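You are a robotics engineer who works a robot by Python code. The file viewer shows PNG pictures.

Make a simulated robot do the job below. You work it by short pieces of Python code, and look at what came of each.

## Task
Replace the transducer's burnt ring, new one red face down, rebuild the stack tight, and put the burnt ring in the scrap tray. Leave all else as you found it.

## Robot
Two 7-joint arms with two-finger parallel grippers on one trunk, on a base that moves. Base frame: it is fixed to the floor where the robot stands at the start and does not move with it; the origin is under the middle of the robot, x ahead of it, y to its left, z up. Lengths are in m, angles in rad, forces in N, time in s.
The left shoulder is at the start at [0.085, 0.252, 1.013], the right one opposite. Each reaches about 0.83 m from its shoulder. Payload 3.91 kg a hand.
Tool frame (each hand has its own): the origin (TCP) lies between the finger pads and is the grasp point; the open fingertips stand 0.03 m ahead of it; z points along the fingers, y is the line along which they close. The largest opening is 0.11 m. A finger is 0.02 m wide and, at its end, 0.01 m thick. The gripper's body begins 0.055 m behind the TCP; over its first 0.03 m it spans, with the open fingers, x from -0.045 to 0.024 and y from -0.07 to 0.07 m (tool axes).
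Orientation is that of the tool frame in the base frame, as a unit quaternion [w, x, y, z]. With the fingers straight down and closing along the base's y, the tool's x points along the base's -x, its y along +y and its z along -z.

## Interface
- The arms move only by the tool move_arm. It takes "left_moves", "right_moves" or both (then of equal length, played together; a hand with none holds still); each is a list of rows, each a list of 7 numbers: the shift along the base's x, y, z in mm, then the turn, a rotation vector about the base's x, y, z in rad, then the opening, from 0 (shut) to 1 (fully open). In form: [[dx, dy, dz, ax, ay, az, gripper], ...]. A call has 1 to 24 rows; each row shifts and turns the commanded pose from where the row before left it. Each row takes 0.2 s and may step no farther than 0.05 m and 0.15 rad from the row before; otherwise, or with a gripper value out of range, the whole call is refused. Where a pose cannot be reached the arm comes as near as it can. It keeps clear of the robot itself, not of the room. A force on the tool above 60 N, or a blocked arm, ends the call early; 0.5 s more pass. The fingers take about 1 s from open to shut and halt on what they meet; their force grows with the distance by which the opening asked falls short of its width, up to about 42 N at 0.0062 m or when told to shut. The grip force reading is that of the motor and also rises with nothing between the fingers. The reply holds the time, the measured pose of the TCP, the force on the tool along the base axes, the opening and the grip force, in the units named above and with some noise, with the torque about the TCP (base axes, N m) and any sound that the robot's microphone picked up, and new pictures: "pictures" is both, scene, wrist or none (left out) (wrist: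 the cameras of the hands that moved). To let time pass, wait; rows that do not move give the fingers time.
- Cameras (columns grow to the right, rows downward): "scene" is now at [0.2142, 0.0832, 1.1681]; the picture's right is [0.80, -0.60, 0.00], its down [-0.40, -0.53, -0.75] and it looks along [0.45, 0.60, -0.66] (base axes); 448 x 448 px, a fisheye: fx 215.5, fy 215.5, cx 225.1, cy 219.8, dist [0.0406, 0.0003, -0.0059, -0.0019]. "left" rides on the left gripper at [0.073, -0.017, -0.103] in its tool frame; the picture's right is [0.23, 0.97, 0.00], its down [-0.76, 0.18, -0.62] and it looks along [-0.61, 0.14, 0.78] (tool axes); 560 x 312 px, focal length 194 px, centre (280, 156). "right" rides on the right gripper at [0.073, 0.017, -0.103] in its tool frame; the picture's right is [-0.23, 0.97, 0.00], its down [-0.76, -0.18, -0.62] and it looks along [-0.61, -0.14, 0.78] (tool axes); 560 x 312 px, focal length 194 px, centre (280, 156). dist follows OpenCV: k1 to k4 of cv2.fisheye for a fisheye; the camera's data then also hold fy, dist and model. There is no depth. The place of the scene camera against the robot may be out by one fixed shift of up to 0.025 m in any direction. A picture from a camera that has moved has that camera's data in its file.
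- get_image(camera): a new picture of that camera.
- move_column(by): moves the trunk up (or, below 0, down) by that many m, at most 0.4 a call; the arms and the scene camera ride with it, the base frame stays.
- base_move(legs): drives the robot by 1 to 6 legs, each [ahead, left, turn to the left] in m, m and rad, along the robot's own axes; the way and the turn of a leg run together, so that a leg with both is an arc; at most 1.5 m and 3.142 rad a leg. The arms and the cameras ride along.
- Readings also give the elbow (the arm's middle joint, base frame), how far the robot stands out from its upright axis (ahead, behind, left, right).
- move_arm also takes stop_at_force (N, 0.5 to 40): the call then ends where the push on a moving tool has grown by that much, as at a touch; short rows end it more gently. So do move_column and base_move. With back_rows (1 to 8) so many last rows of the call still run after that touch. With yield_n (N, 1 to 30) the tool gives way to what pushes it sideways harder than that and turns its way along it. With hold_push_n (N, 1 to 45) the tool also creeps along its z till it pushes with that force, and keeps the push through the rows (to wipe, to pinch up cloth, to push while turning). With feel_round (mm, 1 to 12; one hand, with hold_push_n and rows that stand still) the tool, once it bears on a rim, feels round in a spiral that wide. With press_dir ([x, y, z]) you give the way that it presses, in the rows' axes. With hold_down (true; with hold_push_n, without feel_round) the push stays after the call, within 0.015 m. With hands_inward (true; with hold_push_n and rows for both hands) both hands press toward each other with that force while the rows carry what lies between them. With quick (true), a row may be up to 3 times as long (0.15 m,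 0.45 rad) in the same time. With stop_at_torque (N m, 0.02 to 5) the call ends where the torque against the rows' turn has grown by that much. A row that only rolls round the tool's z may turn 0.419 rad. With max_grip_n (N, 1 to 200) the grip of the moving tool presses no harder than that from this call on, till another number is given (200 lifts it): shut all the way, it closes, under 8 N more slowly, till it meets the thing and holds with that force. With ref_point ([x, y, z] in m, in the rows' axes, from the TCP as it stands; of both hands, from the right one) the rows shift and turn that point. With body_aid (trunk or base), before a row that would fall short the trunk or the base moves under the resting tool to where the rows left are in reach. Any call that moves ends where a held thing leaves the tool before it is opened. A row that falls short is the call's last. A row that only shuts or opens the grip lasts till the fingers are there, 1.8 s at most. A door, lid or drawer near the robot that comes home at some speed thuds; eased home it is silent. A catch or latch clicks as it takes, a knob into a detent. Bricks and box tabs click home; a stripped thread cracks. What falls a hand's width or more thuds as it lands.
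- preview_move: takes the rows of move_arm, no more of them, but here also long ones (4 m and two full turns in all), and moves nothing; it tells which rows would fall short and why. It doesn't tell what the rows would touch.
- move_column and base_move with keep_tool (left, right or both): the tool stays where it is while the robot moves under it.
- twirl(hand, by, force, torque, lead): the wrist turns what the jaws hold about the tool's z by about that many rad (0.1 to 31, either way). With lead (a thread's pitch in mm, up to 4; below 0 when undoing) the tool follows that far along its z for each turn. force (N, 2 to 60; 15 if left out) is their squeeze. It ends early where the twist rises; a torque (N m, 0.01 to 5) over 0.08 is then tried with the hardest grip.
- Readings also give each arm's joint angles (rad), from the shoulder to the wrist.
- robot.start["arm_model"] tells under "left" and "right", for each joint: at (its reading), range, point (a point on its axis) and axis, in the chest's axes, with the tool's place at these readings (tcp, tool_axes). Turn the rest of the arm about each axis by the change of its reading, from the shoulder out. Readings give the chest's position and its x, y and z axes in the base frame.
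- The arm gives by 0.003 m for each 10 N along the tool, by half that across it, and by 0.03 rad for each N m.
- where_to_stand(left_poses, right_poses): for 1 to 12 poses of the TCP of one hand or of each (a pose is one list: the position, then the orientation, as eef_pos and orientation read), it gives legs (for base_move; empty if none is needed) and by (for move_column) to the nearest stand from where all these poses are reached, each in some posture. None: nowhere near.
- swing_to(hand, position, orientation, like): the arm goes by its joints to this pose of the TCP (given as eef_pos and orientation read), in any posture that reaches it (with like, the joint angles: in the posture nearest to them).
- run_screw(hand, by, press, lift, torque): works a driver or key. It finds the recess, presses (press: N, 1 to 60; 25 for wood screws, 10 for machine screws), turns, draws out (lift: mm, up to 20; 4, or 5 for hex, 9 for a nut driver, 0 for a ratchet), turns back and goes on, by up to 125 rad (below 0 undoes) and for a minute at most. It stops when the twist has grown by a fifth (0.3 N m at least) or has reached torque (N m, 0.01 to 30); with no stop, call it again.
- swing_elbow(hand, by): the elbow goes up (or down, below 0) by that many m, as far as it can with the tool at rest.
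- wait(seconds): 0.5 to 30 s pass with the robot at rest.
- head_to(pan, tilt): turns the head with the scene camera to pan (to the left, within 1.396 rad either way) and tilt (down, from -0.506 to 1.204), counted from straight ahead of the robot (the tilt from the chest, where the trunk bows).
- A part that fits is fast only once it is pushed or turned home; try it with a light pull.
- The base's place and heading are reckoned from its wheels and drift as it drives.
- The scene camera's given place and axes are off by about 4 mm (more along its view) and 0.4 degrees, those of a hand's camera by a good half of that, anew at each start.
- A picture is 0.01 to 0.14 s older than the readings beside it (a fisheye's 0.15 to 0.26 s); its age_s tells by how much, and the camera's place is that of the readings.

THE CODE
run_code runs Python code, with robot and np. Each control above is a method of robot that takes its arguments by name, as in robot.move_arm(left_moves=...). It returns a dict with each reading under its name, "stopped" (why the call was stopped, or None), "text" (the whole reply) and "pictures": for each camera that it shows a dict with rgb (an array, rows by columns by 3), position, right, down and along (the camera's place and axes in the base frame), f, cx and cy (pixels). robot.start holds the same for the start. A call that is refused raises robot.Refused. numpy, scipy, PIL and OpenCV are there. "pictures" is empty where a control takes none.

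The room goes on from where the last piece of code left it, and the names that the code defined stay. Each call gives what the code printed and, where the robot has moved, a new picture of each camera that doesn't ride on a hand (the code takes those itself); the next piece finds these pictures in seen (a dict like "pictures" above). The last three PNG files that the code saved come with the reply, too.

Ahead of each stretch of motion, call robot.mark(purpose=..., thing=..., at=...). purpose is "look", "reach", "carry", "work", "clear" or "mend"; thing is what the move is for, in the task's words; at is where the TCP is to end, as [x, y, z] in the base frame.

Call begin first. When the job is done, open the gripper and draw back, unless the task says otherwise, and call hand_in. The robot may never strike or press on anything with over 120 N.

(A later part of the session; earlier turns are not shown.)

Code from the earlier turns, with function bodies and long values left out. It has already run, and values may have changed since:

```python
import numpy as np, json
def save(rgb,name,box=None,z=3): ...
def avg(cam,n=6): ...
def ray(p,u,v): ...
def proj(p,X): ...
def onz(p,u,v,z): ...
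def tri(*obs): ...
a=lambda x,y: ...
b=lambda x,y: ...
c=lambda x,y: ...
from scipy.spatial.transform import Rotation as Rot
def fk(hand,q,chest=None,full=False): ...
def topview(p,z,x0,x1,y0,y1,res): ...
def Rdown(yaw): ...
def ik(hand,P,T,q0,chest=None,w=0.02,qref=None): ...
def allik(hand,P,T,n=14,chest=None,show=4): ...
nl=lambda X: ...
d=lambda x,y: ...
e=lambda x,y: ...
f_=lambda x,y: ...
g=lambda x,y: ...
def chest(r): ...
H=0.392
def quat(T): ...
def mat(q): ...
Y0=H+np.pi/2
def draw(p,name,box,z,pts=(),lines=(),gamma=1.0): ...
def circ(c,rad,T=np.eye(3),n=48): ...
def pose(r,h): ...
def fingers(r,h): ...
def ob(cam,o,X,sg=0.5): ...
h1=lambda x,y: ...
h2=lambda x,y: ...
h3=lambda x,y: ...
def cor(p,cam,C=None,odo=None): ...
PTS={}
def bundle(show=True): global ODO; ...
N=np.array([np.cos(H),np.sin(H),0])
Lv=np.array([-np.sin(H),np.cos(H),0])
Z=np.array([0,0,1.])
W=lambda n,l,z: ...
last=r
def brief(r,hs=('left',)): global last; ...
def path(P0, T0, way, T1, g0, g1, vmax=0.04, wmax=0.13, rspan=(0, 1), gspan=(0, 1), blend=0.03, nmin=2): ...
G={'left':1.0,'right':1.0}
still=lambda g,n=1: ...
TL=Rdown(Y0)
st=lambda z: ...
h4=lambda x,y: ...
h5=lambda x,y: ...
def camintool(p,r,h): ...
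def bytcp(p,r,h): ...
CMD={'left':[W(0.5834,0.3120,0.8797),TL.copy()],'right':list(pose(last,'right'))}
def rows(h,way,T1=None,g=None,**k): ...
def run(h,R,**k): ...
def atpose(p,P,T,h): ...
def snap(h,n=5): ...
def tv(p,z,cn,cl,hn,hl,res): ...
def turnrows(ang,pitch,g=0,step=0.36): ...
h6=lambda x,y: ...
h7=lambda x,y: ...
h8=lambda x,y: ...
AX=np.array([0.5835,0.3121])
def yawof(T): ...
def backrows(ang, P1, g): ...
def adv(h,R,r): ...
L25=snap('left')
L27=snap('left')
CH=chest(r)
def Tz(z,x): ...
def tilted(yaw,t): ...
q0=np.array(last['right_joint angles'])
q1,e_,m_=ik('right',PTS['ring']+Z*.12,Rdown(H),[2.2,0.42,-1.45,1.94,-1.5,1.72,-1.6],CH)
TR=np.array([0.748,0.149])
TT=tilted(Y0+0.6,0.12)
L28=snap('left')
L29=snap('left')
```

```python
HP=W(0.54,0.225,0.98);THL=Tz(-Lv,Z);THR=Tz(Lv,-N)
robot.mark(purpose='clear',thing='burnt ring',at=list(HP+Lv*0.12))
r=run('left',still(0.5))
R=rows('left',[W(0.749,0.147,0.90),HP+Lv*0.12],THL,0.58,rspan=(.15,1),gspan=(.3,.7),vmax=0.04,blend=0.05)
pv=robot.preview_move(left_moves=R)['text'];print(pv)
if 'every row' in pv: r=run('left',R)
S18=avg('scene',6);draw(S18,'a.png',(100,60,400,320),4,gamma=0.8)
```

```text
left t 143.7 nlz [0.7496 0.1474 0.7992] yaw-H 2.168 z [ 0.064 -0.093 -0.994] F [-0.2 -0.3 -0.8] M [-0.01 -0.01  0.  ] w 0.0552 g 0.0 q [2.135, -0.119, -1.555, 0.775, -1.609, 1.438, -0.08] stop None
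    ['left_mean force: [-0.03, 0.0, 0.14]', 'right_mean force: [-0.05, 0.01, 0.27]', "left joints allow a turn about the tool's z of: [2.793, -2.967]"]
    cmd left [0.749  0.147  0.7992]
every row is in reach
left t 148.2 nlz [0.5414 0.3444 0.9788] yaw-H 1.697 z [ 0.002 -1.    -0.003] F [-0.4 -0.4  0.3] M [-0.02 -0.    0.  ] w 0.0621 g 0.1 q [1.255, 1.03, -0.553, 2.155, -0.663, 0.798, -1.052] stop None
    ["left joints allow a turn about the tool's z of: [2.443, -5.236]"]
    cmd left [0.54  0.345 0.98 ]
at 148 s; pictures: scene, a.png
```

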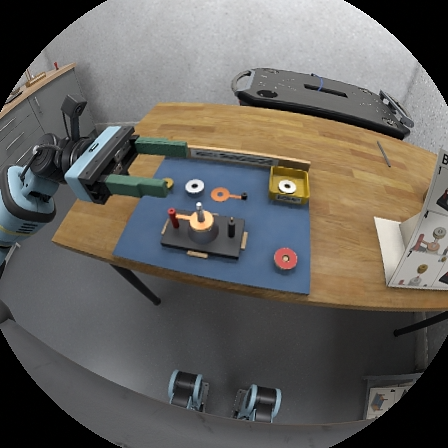

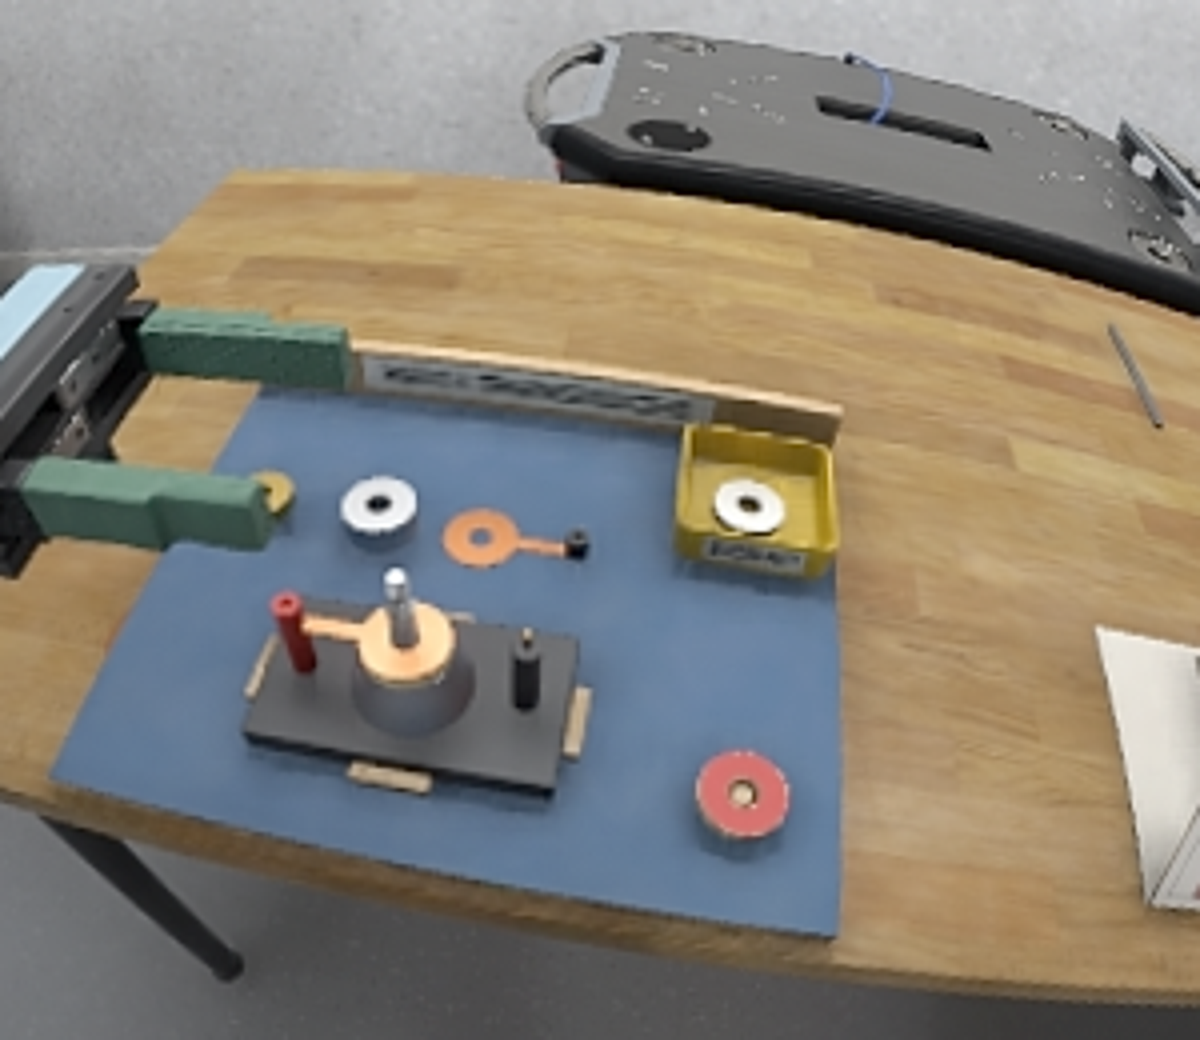

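```python
print(nl(np.array(last['left_elbow'])))
RG=PTS['ring'].copy();TRd=Rdown(H)
robot.mark(purpose='reach',thing='new ring',at=list(RG+Z*0.023))
Pp=W(0.54,0.135,0.905)
q1,e_,m_=ik('right',Pp,TRd,[2.25,0.45,-1.45,1.96,-1.45,1.72,-1.6],CH)
r=robot.swing_to(hand='right',position=list(Pp),orientation=quat(TRd),like=list(q1));brief(r,('right','left'))
CMD['right']=[Pp,TRd]
R1=snap('right');draw(R1,'a.png',(130,0,430,200),4.5,pts=[RG,PTS['matNR'],PTS['plNR'],PTS['plFR']],lines=[circ(RG,.022)]+fingers(r,'right'),gamma=0.7)
print(nl(np.array(last['right_elbow'])))
```

```text
[0.3282 0.7314 0.8811]
right t 152.9 nlz [0.5404 0.135  0.9048] yaw-H 0.0 z [ 0.     0.002 -1.   ] F [-1.1 -0.7  0.6] M [-0.01  0.01 -0.01] w 0.1101 g 0.0 q [2.292, 0.456, -1.433, 1.991, -1.405, 1.698, -1.588] stop None
left t 152.9 nlz [0.5416 0.3447 0.9787] yaw-H 1.84 z [ 0.002 -1.    -0.004] F [ 0.1 -0.2 -0.6] M [0.01 0.02 0.  ] w 0.0621 g 0.0 q [1.258, 1.033, -0.555, 2.157, -0.66, 0.798, -1.054] stop None
    by given cam [0.5408 0.1352 0.9034]
[ 0.5048 -0.1685  1.0498]
at 153 s; pictures: scene, a.png
```

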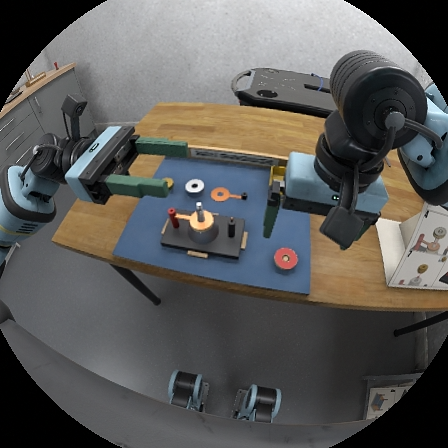

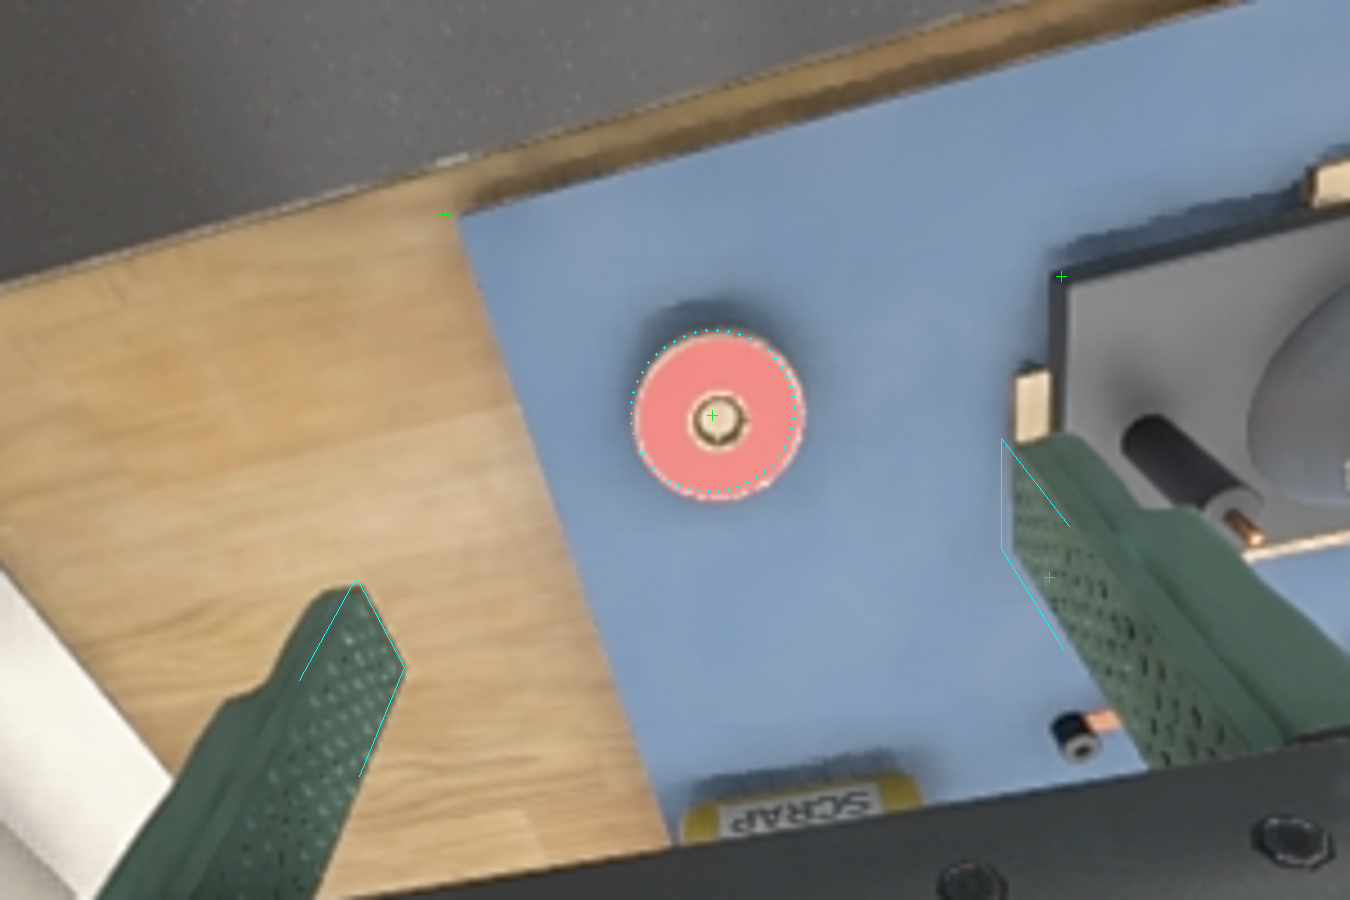

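```python
k1=lambda x,y:(R1,130+x/4.5,y/4.5)
for n,o in[('ring',k1(718,421)),('matNR',k1(457,217)),('plNR',k1(1067,286))]: ob('right',o,n,.4)
P,T=R1['P'],R1['T']
ob('right',k1(384,630),P+T@[0,-.0555,.03],.6);ob('right',k1(1014,500),P+T@[0,.0555,.03],.6)
bundle()
RG=PTS['ring'].copy()
r=run('right',rows('right',np.r_[RG[:2],0.820],TRd,0.56,vmax=0.025))
R2=snap('right');draw(cor(R2,'right'),'a.png',(200,50,360,190),8,pts=[RG],lines=[circ(RG,.0225)]+fingers(r,'right'),gamma=0.7)
S19=avg('scene',8);draw(cor(S19,'scene'),'b.png',(240,200,340,300),10,pts=[RG],lines=fingers(r,'right'),gamma=0.7)
```

```text
{'scene': array([ 0.0018, -0.0106,  0.0103, -0.0039, -0.0017,  0.0007]), 'left': array([ 0.0007, -0.0009,  0.0017,  0.0099,  0.0017,  0.0009]), 'right': array([-0.0013, -0.0008,  0.0001,  0.0022,  0.0008, -0.0023])} [-0.0008 -0.0015 -0.003 ]
black [0.4417 0.4585 0.8367] nl [0.5834 0.2549 0.8367] sd [0.0003 0.0003 0.0009]
clL [0.387  0.5922 0.7645] nl [0.5839 0.3994 0.7645] sd [0.0008 0.0016 0.0027]
clN [0.3742 0.491  0.7682] nl [0.5334 0.3108 0.7682] sd [0.0006 0.0005 0.0016]
matNL [0.2683 0.6441 0.7603] nl [0.4941 0.4927 0.7603] sd [0.0011 0.0014 0.0014]
matNR [0.4222 0.2702 0.7603] nl [0.4934 0.0884 0.7603] sd [0.0007 0.0008 0.0014]
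nut [0.4199 0.5115 0.8621] nl [0.5835 0.3123 0.8621] sd [0.0002 0.0002 0.0009]
nut5 [0.4199 0.5115 0.8625] nl [0.5835 0.3122 0.8625] sd [0.0002 0.0003 0.0009]
nut6 [0.4199 0.5115 0.8627] nl [0.5835 0.3123 0.8627] sd [0.0002 0.0003 0.0009]
plFR [0.4899 0.4551 0.7752] nl [0.6266 0.2334 0.7752] sd [0.0006 0.0007 0.001 ]
plNL [0.3495 0.5668 0.7751] nl [0.5395 0.3903 0.7751] sd [0.0006 0.0006 0.001 ]
plNR [0.4095 0.4217 0.7752] nl [0.5396 0.2333 0.7752] sd [0.0004 0.0004 0.001 ]
red [0.3982 0.5648 0.8279] nl [0.5838 0.3698 0.8279] sd [0.0003 0.0004 0.0009]
ring [0.4569 0.3435 0.7754] nl [0.5535 0.1429 0.7754] sd [0.0006 0.0006 0.0012]
big res [('left', 'fix', array([0.1, 2.7])), ('left', 'plNR', array([ 0. , -2.6])), ('left', 'fix', array([ 0.6, -1.8])), ('scene', 'fix', array([-0.9,  1.6])), ('left', 'plNR', array([-2.1,  1. ])), ('left', 'matNR', array([-2.3,  0.5]))]
right t 154.4 nlz [0.5527 0.1423 0.8201] yaw-H 0.0 z [ 0.  0. -1.] F [-1.4 -0.2  0. ] M [ 0.02  0.   -0.01] w 0.0622 g 0.0 q [2.147, 0.436, -1.538, 1.963, -1.593, 1.6, -1.616] stop None
    ["right joints allow a turn about the tool's z of: [4.538, -1.396]"]
    cmd right [0.5535 0.1429 0.82  ]
    by given cam [0.5528 0.1418 0.8183]
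at 154 s; pictures: scene, a.png, b.png
```

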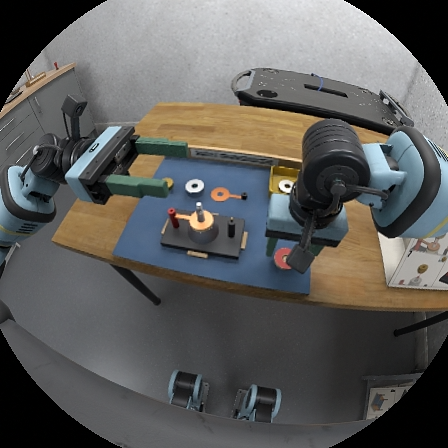

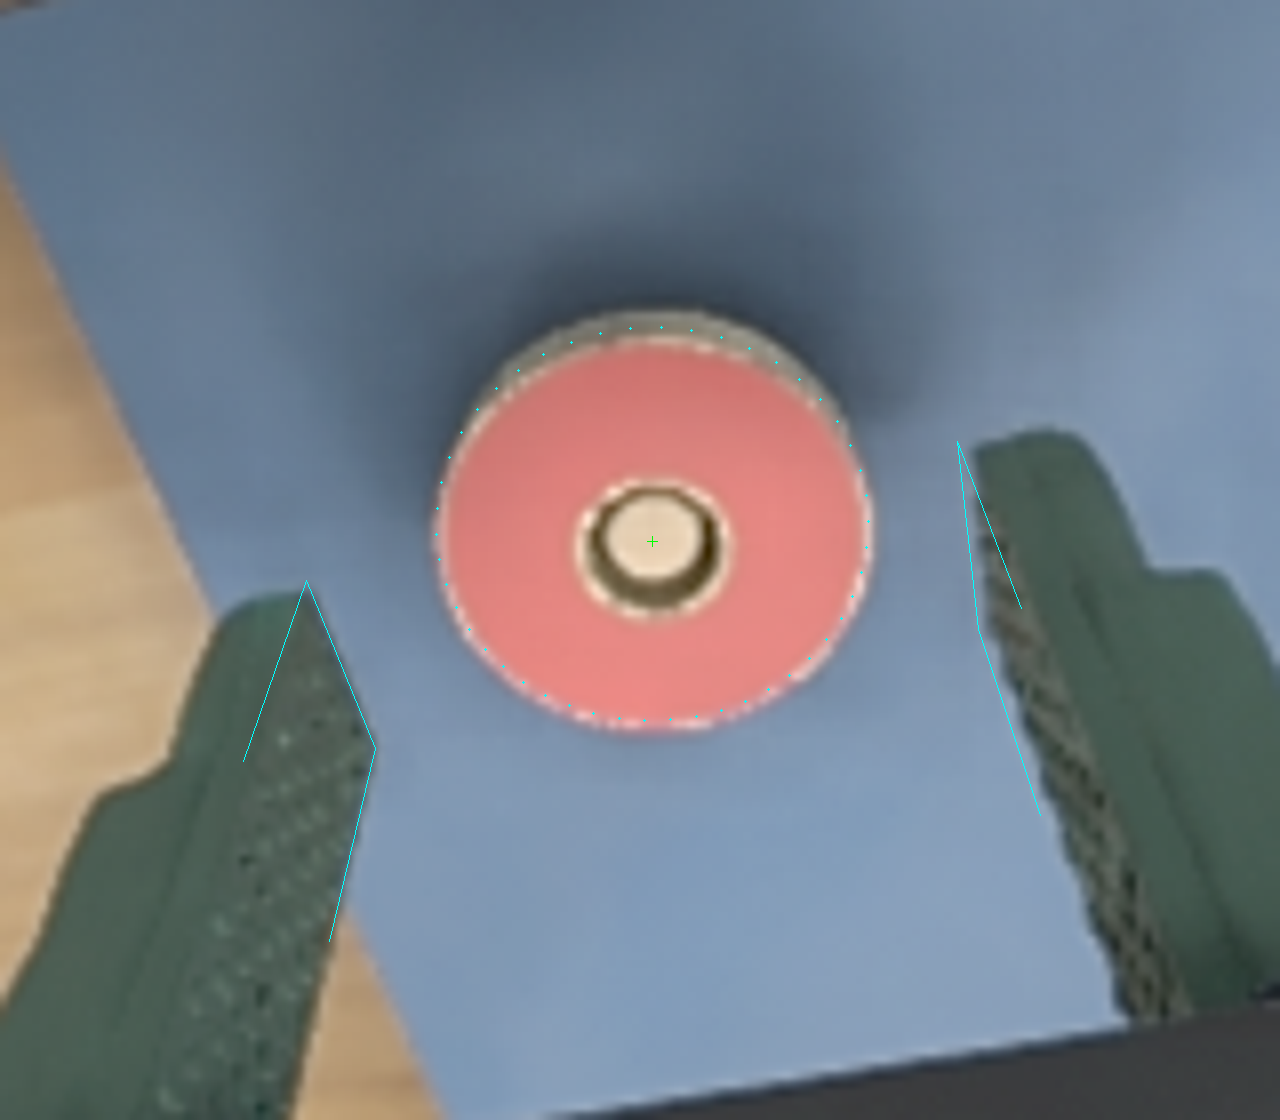

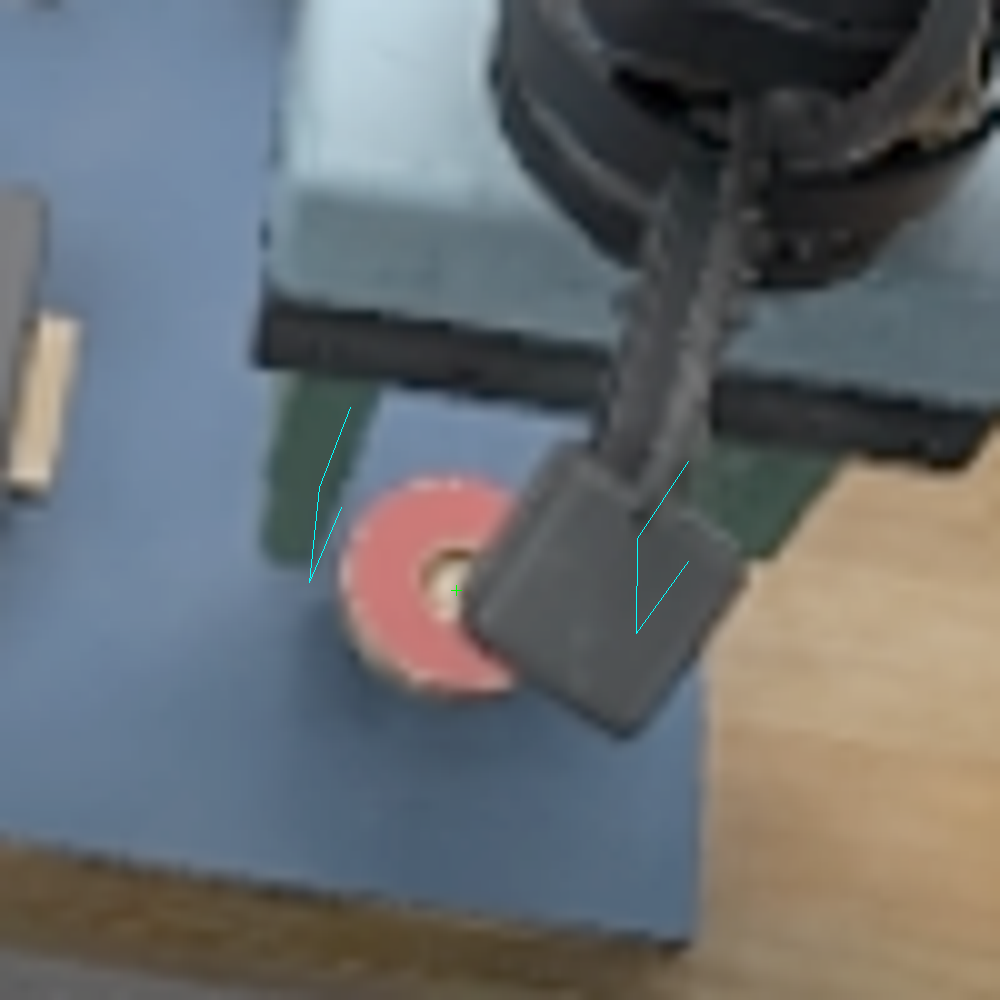

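```python
r=run('right',rows('right',np.r_[RG[:2],0.7985]+W(0.0002,0.0002,0),TRd,0.48,vmax=0.01)+still(0),max_grip_n=20)
R3=snap('right');draw(cor(R3,'right'),'a.png',(200,50,360,190),8,pts=[R3['P']-Z*.0215],lines=[circ(R3['P']-Z*.0215,.0225),circ(R3['P']-Z*.0285,.0225)]+fingers(r,'right'),gamma=0.7)
R=rows('right',[CMD['right'][0]+Z*0.1,HP-Lv*0.025],THR,rspan=(.12,1),vmax=0.03,blend=0.05)
print(len(R),robot.preview_move(right_moves=R)['text'])
```

```text
right t 156.6 nlz [0.5539 0.1434 0.7983] yaw-H 0.0 z [ 0.  0. -1.] F [-0.3  0.4 -0.6] M [0.03 0.02 0.  ] w 0.043 g 20.5 q [2.112, 0.438, -1.564, 1.96, -1.641, 1.573, -1.621] stop None
    ["right joints allow a turn about the tool's z of: [4.712, -1.396]"]
    cmd right [0.5537 0.1431 0.7985]
    by given cam [0.5546 0.1417 0.7976]
16 every row is in reach
at 157 s; pictures: scene, a.png
```

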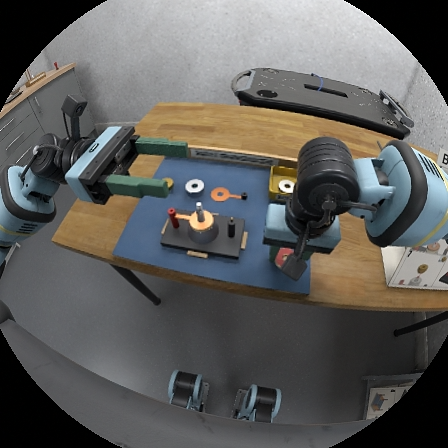

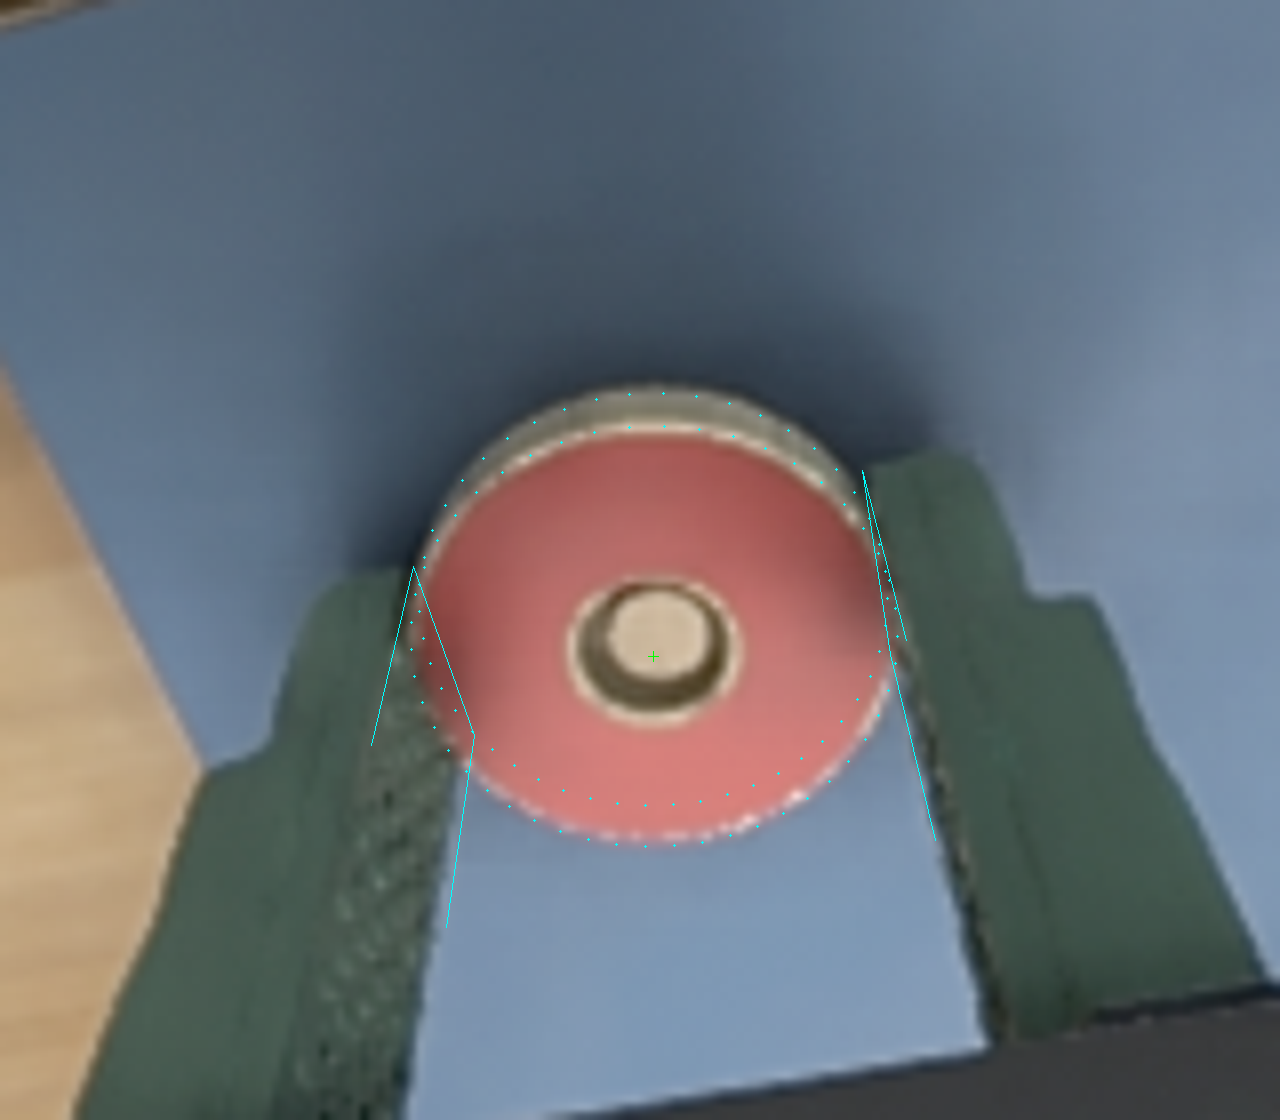

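```python
def run2(RL,RR,**k):
    r=robot.move_arm(left_moves=RL,right_moves=RR,**k);brief(r,('left','right'));adv('left',RL,r);adv('right',RR,r);return r
RL=rows('left',HP+Lv*0.047,THL,0.56,nmin=8)
RL=still(G['left'],len(R)-len(RL))+RL
pv=robot.preview_move(left_moves=RL,right_moves=R)['text'];print(pv)
robot.mark(purpose='carry',thing='new ring',at=list(HP-Lv*0.025))
if 'every row' in pv: r=run2(RL,R)
L30=snap('left');R4=snap('right');S20=avg('scene',8)
ringc=[circ(HP+Lv*.004,.0225,THL),circ(HP-Lv*.003,.0225,THL)]
draw(cor(L30,'left'),'a.png',(200,30,360,190),6,pts=[HP+Lv*.004],lines=ringc[:1],gamma=0.7)
draw(cor(R4,'right'),'b.png',(200,30,360,190),6,lines=ringc[1:]+fingers(r,'left'),gamma=0.7)
draw(cor(S20,'scene'),'c.png',(170,120,330,260),7,lines=ringc,gamma=0.7)
```

```text
every row is in reach
left t 160.2 nlz [0.5415 0.2725 0.9792] yaw-H 1.838 z [-0.002 -1.    -0.004] F [ 0.2 -0.4  0.4] M [ 0.02 -0.01 -0.01] w 0.0621 g 0.1 q [1.424, 0.883, -0.764, 2.19, -0.89, 0.635, -0.867] stop None
right t 160.2 nlz [0.54  0.199 0.98 ] yaw-H 0.002 z [-0.002  1.     0.001] F [-0.2 -0.3 -1.1] M [-0.02  0.01 -0.01] w 0.043 g 20.8 q [1.538, 0.721, -0.922, 2.176, -1.154, 0.52, -2.227] stop None
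    ["left joints allow a turn about the tool's z of: [2.443, -5.585]", "right joints allow a turn about the tool's z of: [6.283, -0.873]"]
    cmd left [0.54  0.272 0.98 ]
    cmd right [0.54 0.2  0.98]
    by given cam [0.5414 0.2733 0.9794]
    by given cam [0.5387 0.1984 0.9797]
at 160 s; pictures: scene, a.png, b.png, c.png
```

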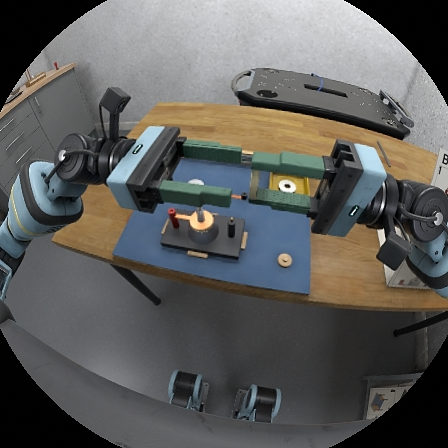

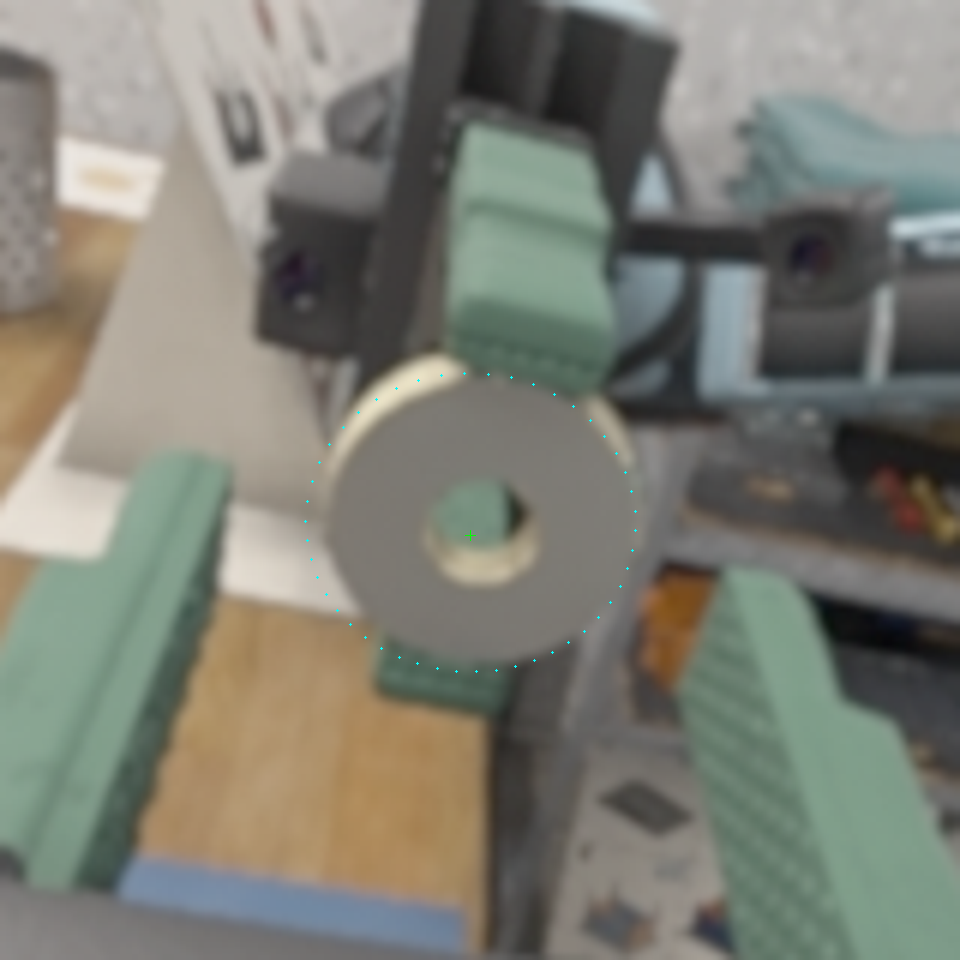

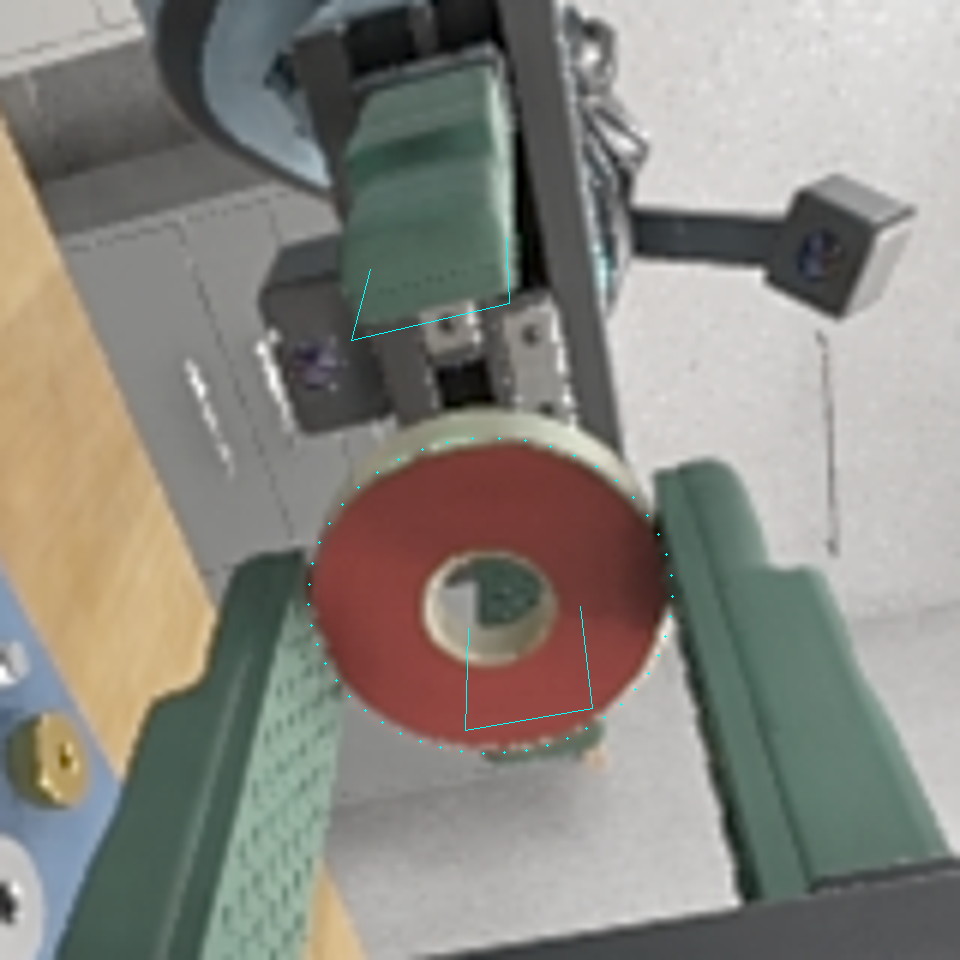

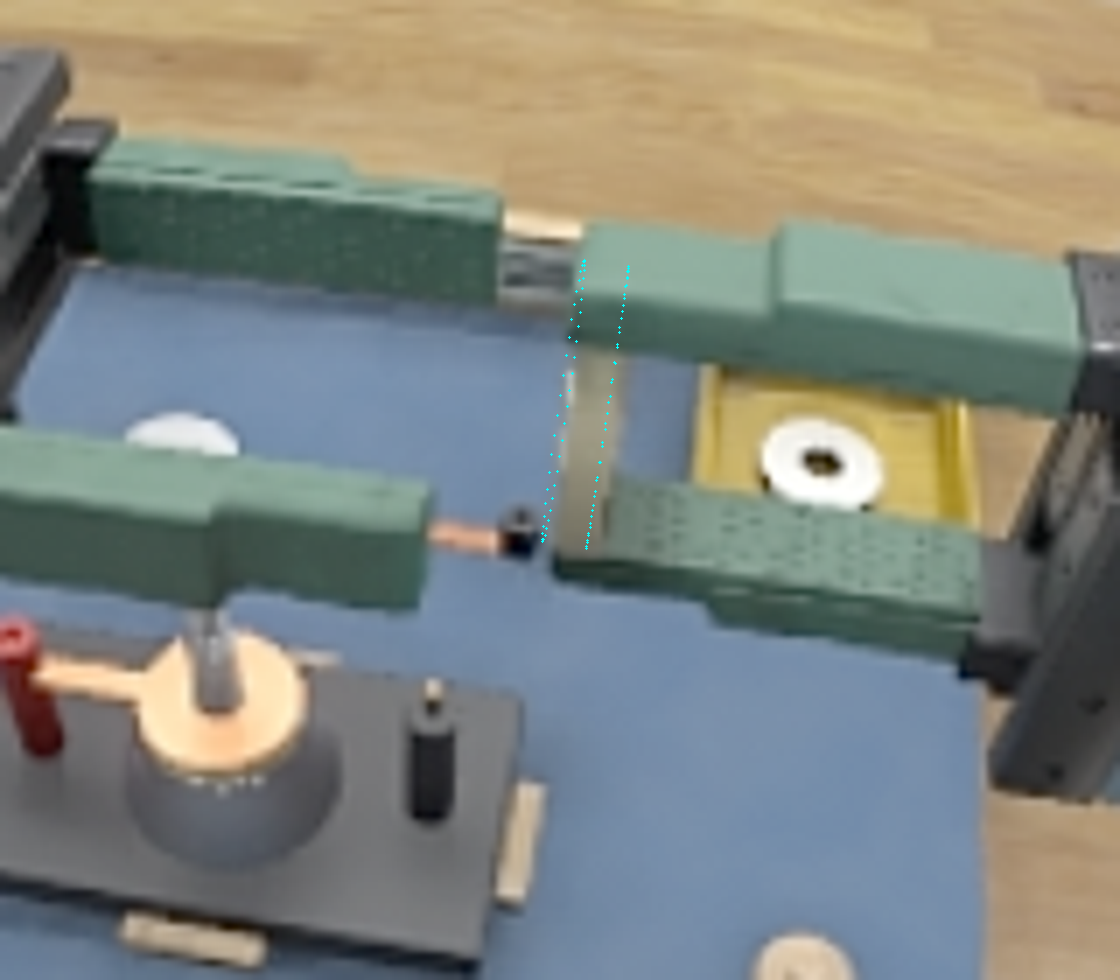

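```python
Sc=cor(S20,'scene');m=lambda x,y:(Sc,170+x/7,120+y/7)
tips=[nl(onz(*m(500,255),.98)),nl(onz(*m(434,483),.99))];face=nl(onz(*m(563,470),.985));back=nl(onz(*m(614,470),.985));print(tips,face,back)
X=onz(*m(563,470),.985)
o,d=ray(cor(L30,'left'),200+482/6,30+533/6)
gap=np.mean([t[1] for t in tips])-face[1];print('gap',gap)
lf=0.272-0.03-gap
X=o+d*(lf-o@Lv)/(d@Lv);print('ring centre in left cmd frame',nl(X))
robot.mark(purpose='reach',thing='new ring',at=list(X+Lv*0.0247))
r=run('left',rows('left',X+Lv*0.0247,THL,0.47,vmax=0.008))
L31=snap('left');S21=avg('scene',8)
save(np.hstack([p['rgb'][85:170,235:322] for p in(L25,L31)]),'a.png',None,8)
draw(cor(S21,'scene'),'c.png',(200,130,300,230),10,gamma=0.7)
```

```text
[array([0.5751, 0.2446, 0.98  ]), array([0.5089, 0.2444, 0.99  ])] [0.5201 0.2271 0.985 ] [0.5217 0.2197 0.985 ]
gap 0.017351158861264315
ring centre in left cmd frame [0.5381 0.2246 0.9785]
left t 161.5 nlz [0.5392 0.25   0.9781] yaw-H 1.696 z [-0.001 -1.    -0.003] F [-0.1  0.   0.1] M [0.01 0.01 0.02] w 0.0534 g 0.0 q [1.473, 0.84, -0.833, 2.201, -0.97, 0.581, -0.801] stop None
    ["left joints allow a turn about the tool's z of: [2.443, -5.585]"]
    cmd left [0.5381 0.2493 0.9785]
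    by given cam [0.5378 0.2497 0.9794]
at 161 s; pictures: scene, a.png, c.png
```

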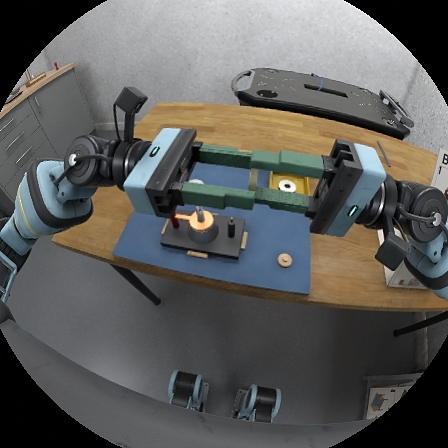

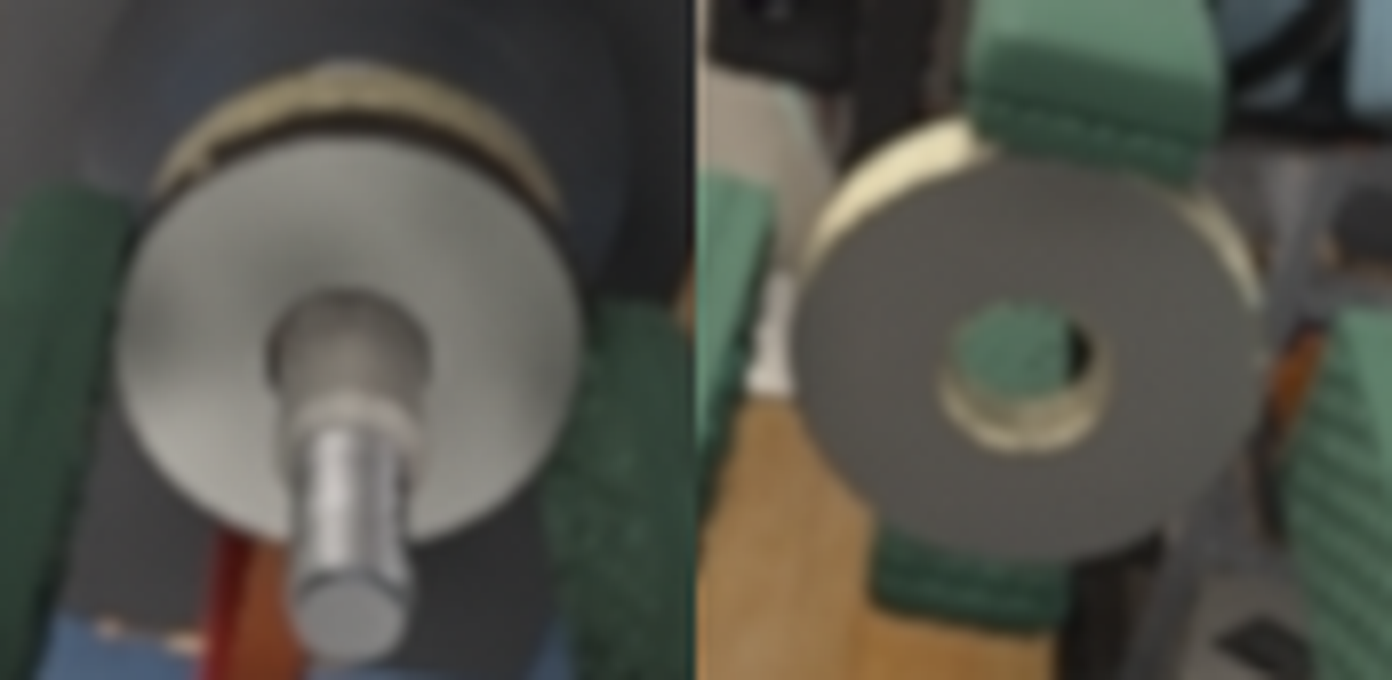

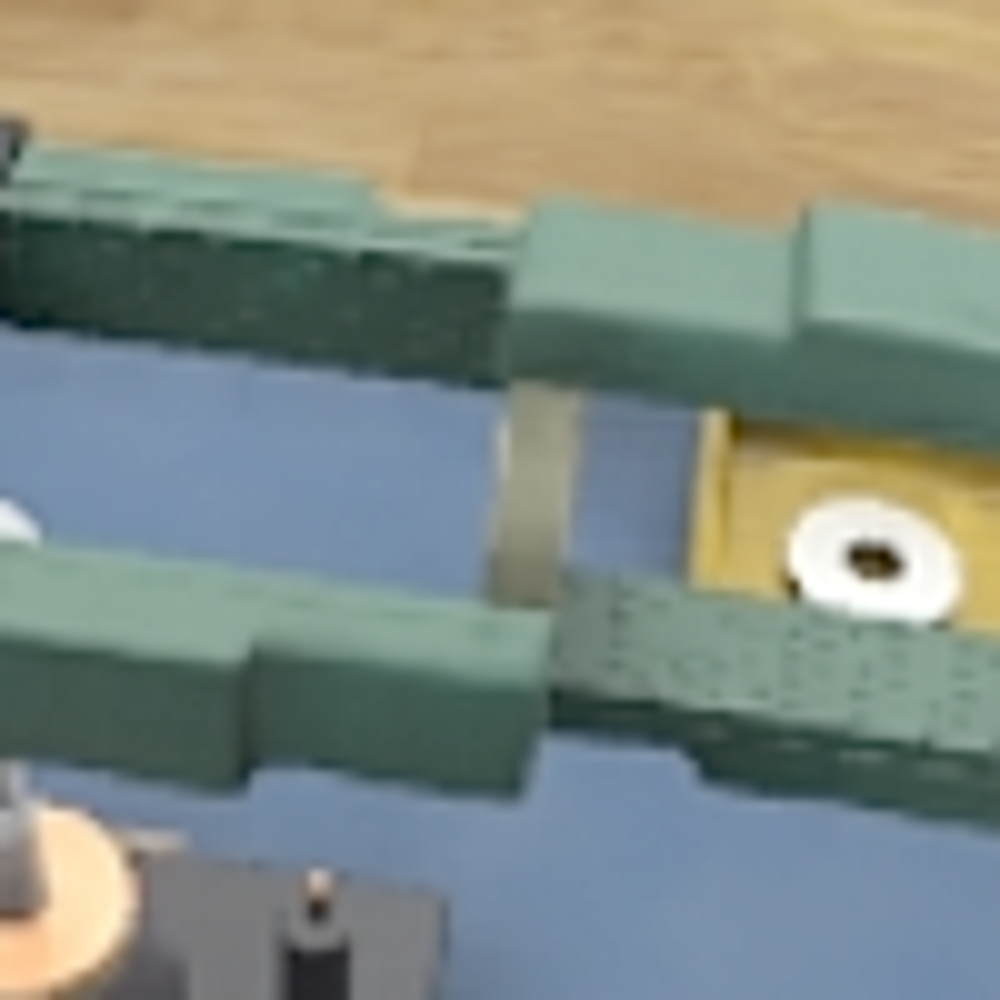

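```python
r=run('left',[[*(W(1.2,1.3,-0.9)),0,0,0,0.47]]+still(0),max_grip_n=20)
brief(r,('right',))
L32=snap('left');S22=avg('scene',8)
save(np.hstack([p['rgb'][85:170,235:322] for p in(L25,L32)]),'a.png',None,8)
draw(cor(S22,'scene'),'c.png',(200,130,300,230),8,gamma=0.7)
```

```text
left t 162.9 nlz [0.5397 0.2511 0.9784] yaw-H 2.16 z [ 0.    -1.    -0.002] F [ 1.4  0.2 -0.1] M [-0.02  0.01 -0.02] w 0.0432 g 16.1 q [1.468, 0.84, -0.829, 2.194, -0.965, 0.586, -0.81] stop None
    ["left joints allow a turn about the tool's z of: [2.443, -5.585]"]
    cmd left [0.5393 0.2506 0.9776]
right t 162.9 nlz [0.54   0.1992 0.9795] yaw-H 0.001 z [-0.001  1.    -0.002] F [-0.1  0.  -0.6] M [-0.01 -0.02  0.  ] w 0.043 g 20.4 q [1.538, 0.719, -0.922, 2.175, -1.154, 0.524, -2.225] stop None
    ["left joints allow a turn about the tool's z of: [2.443, -5.585]"]
    by given cam [0.5402 0.2511 0.9777]
at 163 s; pictures: scene, a.png, c.png
```

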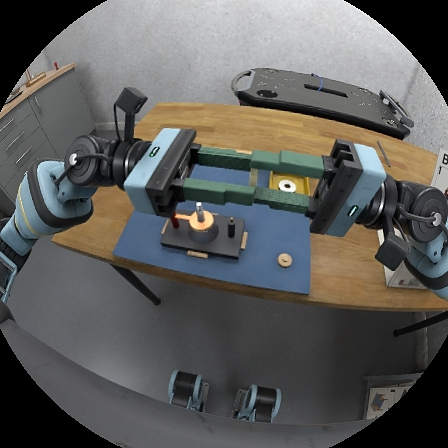

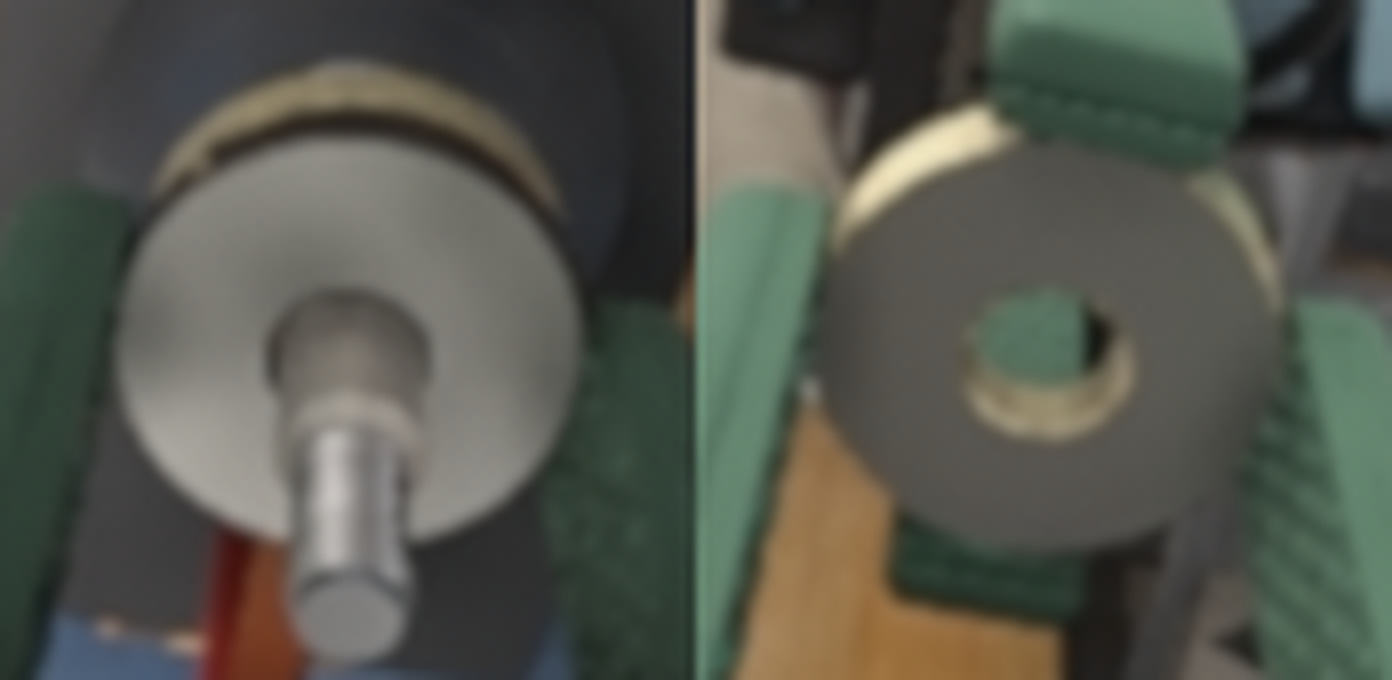

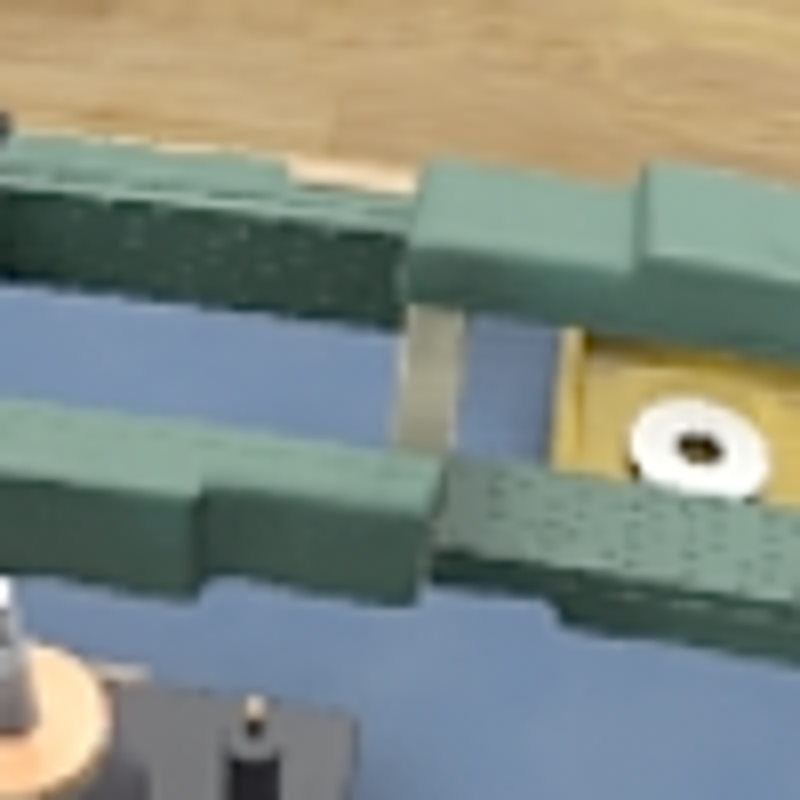

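```python
robot.mark(purpose='clear',thing='new ring',at=list(W(0.50,0.03,0.98)))
r=run('right',still(0.58))
RR=rows('right',[W(0.54,0.13,0.98),W(0.50,0.03,0.98)],vmax=0.025)
RL=still(0,2)+rows('left',[W(*AX,0.955),W(*AX,0.897)],TL,rspan=(0,.85),wmax=0.14)
RR=RR+still(0.58,len(RL)-len(RR))
pv=robot.preview_move(left_moves=RL,right_moves=RR)['text'];print(len(RL),pv)
robot.mark(purpose='carry',thing='new ring',at=list(W(*AX,0.8484)))
if 'every row' in pv:
    r=run2(RL,RR)
    L33=snap('left');save(np.hstack([p['rgb'][0:180,215:350] for p in(L27,L33)]),'a.png',None,5)
```

```text
right t 163.5 nlz [0.5401 0.1992 0.9797] yaw-H 0.002 z [-0.002  1.    -0.002] F [ 0.3 -0.1 -0.5] M [ 0.01 -0.   -0.03] w 0.0641 g 0.1 q [1.539, 0.719, -0.922, 2.175, -1.154, 0.524, -2.225] stop None
    ['left_mean force: [0.4, 0.0, 0.32]', 'right_mean force: [0.02, -0.03, -0.01]', "right joints allow a turn about the tool's z of: [6.283, -0.873]"]
    cmd right [0.54 0.2  0.98]
18 every row is in reach
left t 167.6 nlz [0.5853 0.3123 0.8973] yaw-H 1.573 z [ 0.003  0.002 -1.   ] F [-0.4 -0.4  0.6] M [-0.01 -0.02 -0.01] w 0.0432 g 20.4 q [2.269, 0.552, -1.449, 1.906, -1.447, 1.707, -0.204] stop None
right t 167.6 nlz [0.5006 0.0302 0.9798] yaw-H 0.001 z [-0.001  1.    -0.002] F [ 0.8 -0.1  0.2] M [ 0.02 -0.01  0.03] w 0.0641 g 0.0 q [0.984, 1.15, -0.3, 2.265, -0.562, 0.829, -2.695] stop None
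    ["left joints allow a turn about the tool's z of: [2.793, -3.142]", "right joints allow a turn about the tool's z of: [6.283, -0.873]"]
    cmd left [0.5835 0.3121 0.897 ]
    cmd right [0.5  0.03 0.98]
    by given cam [0.5849 0.313  0.8974]
at 168 s; pictures: scene, a.png
```

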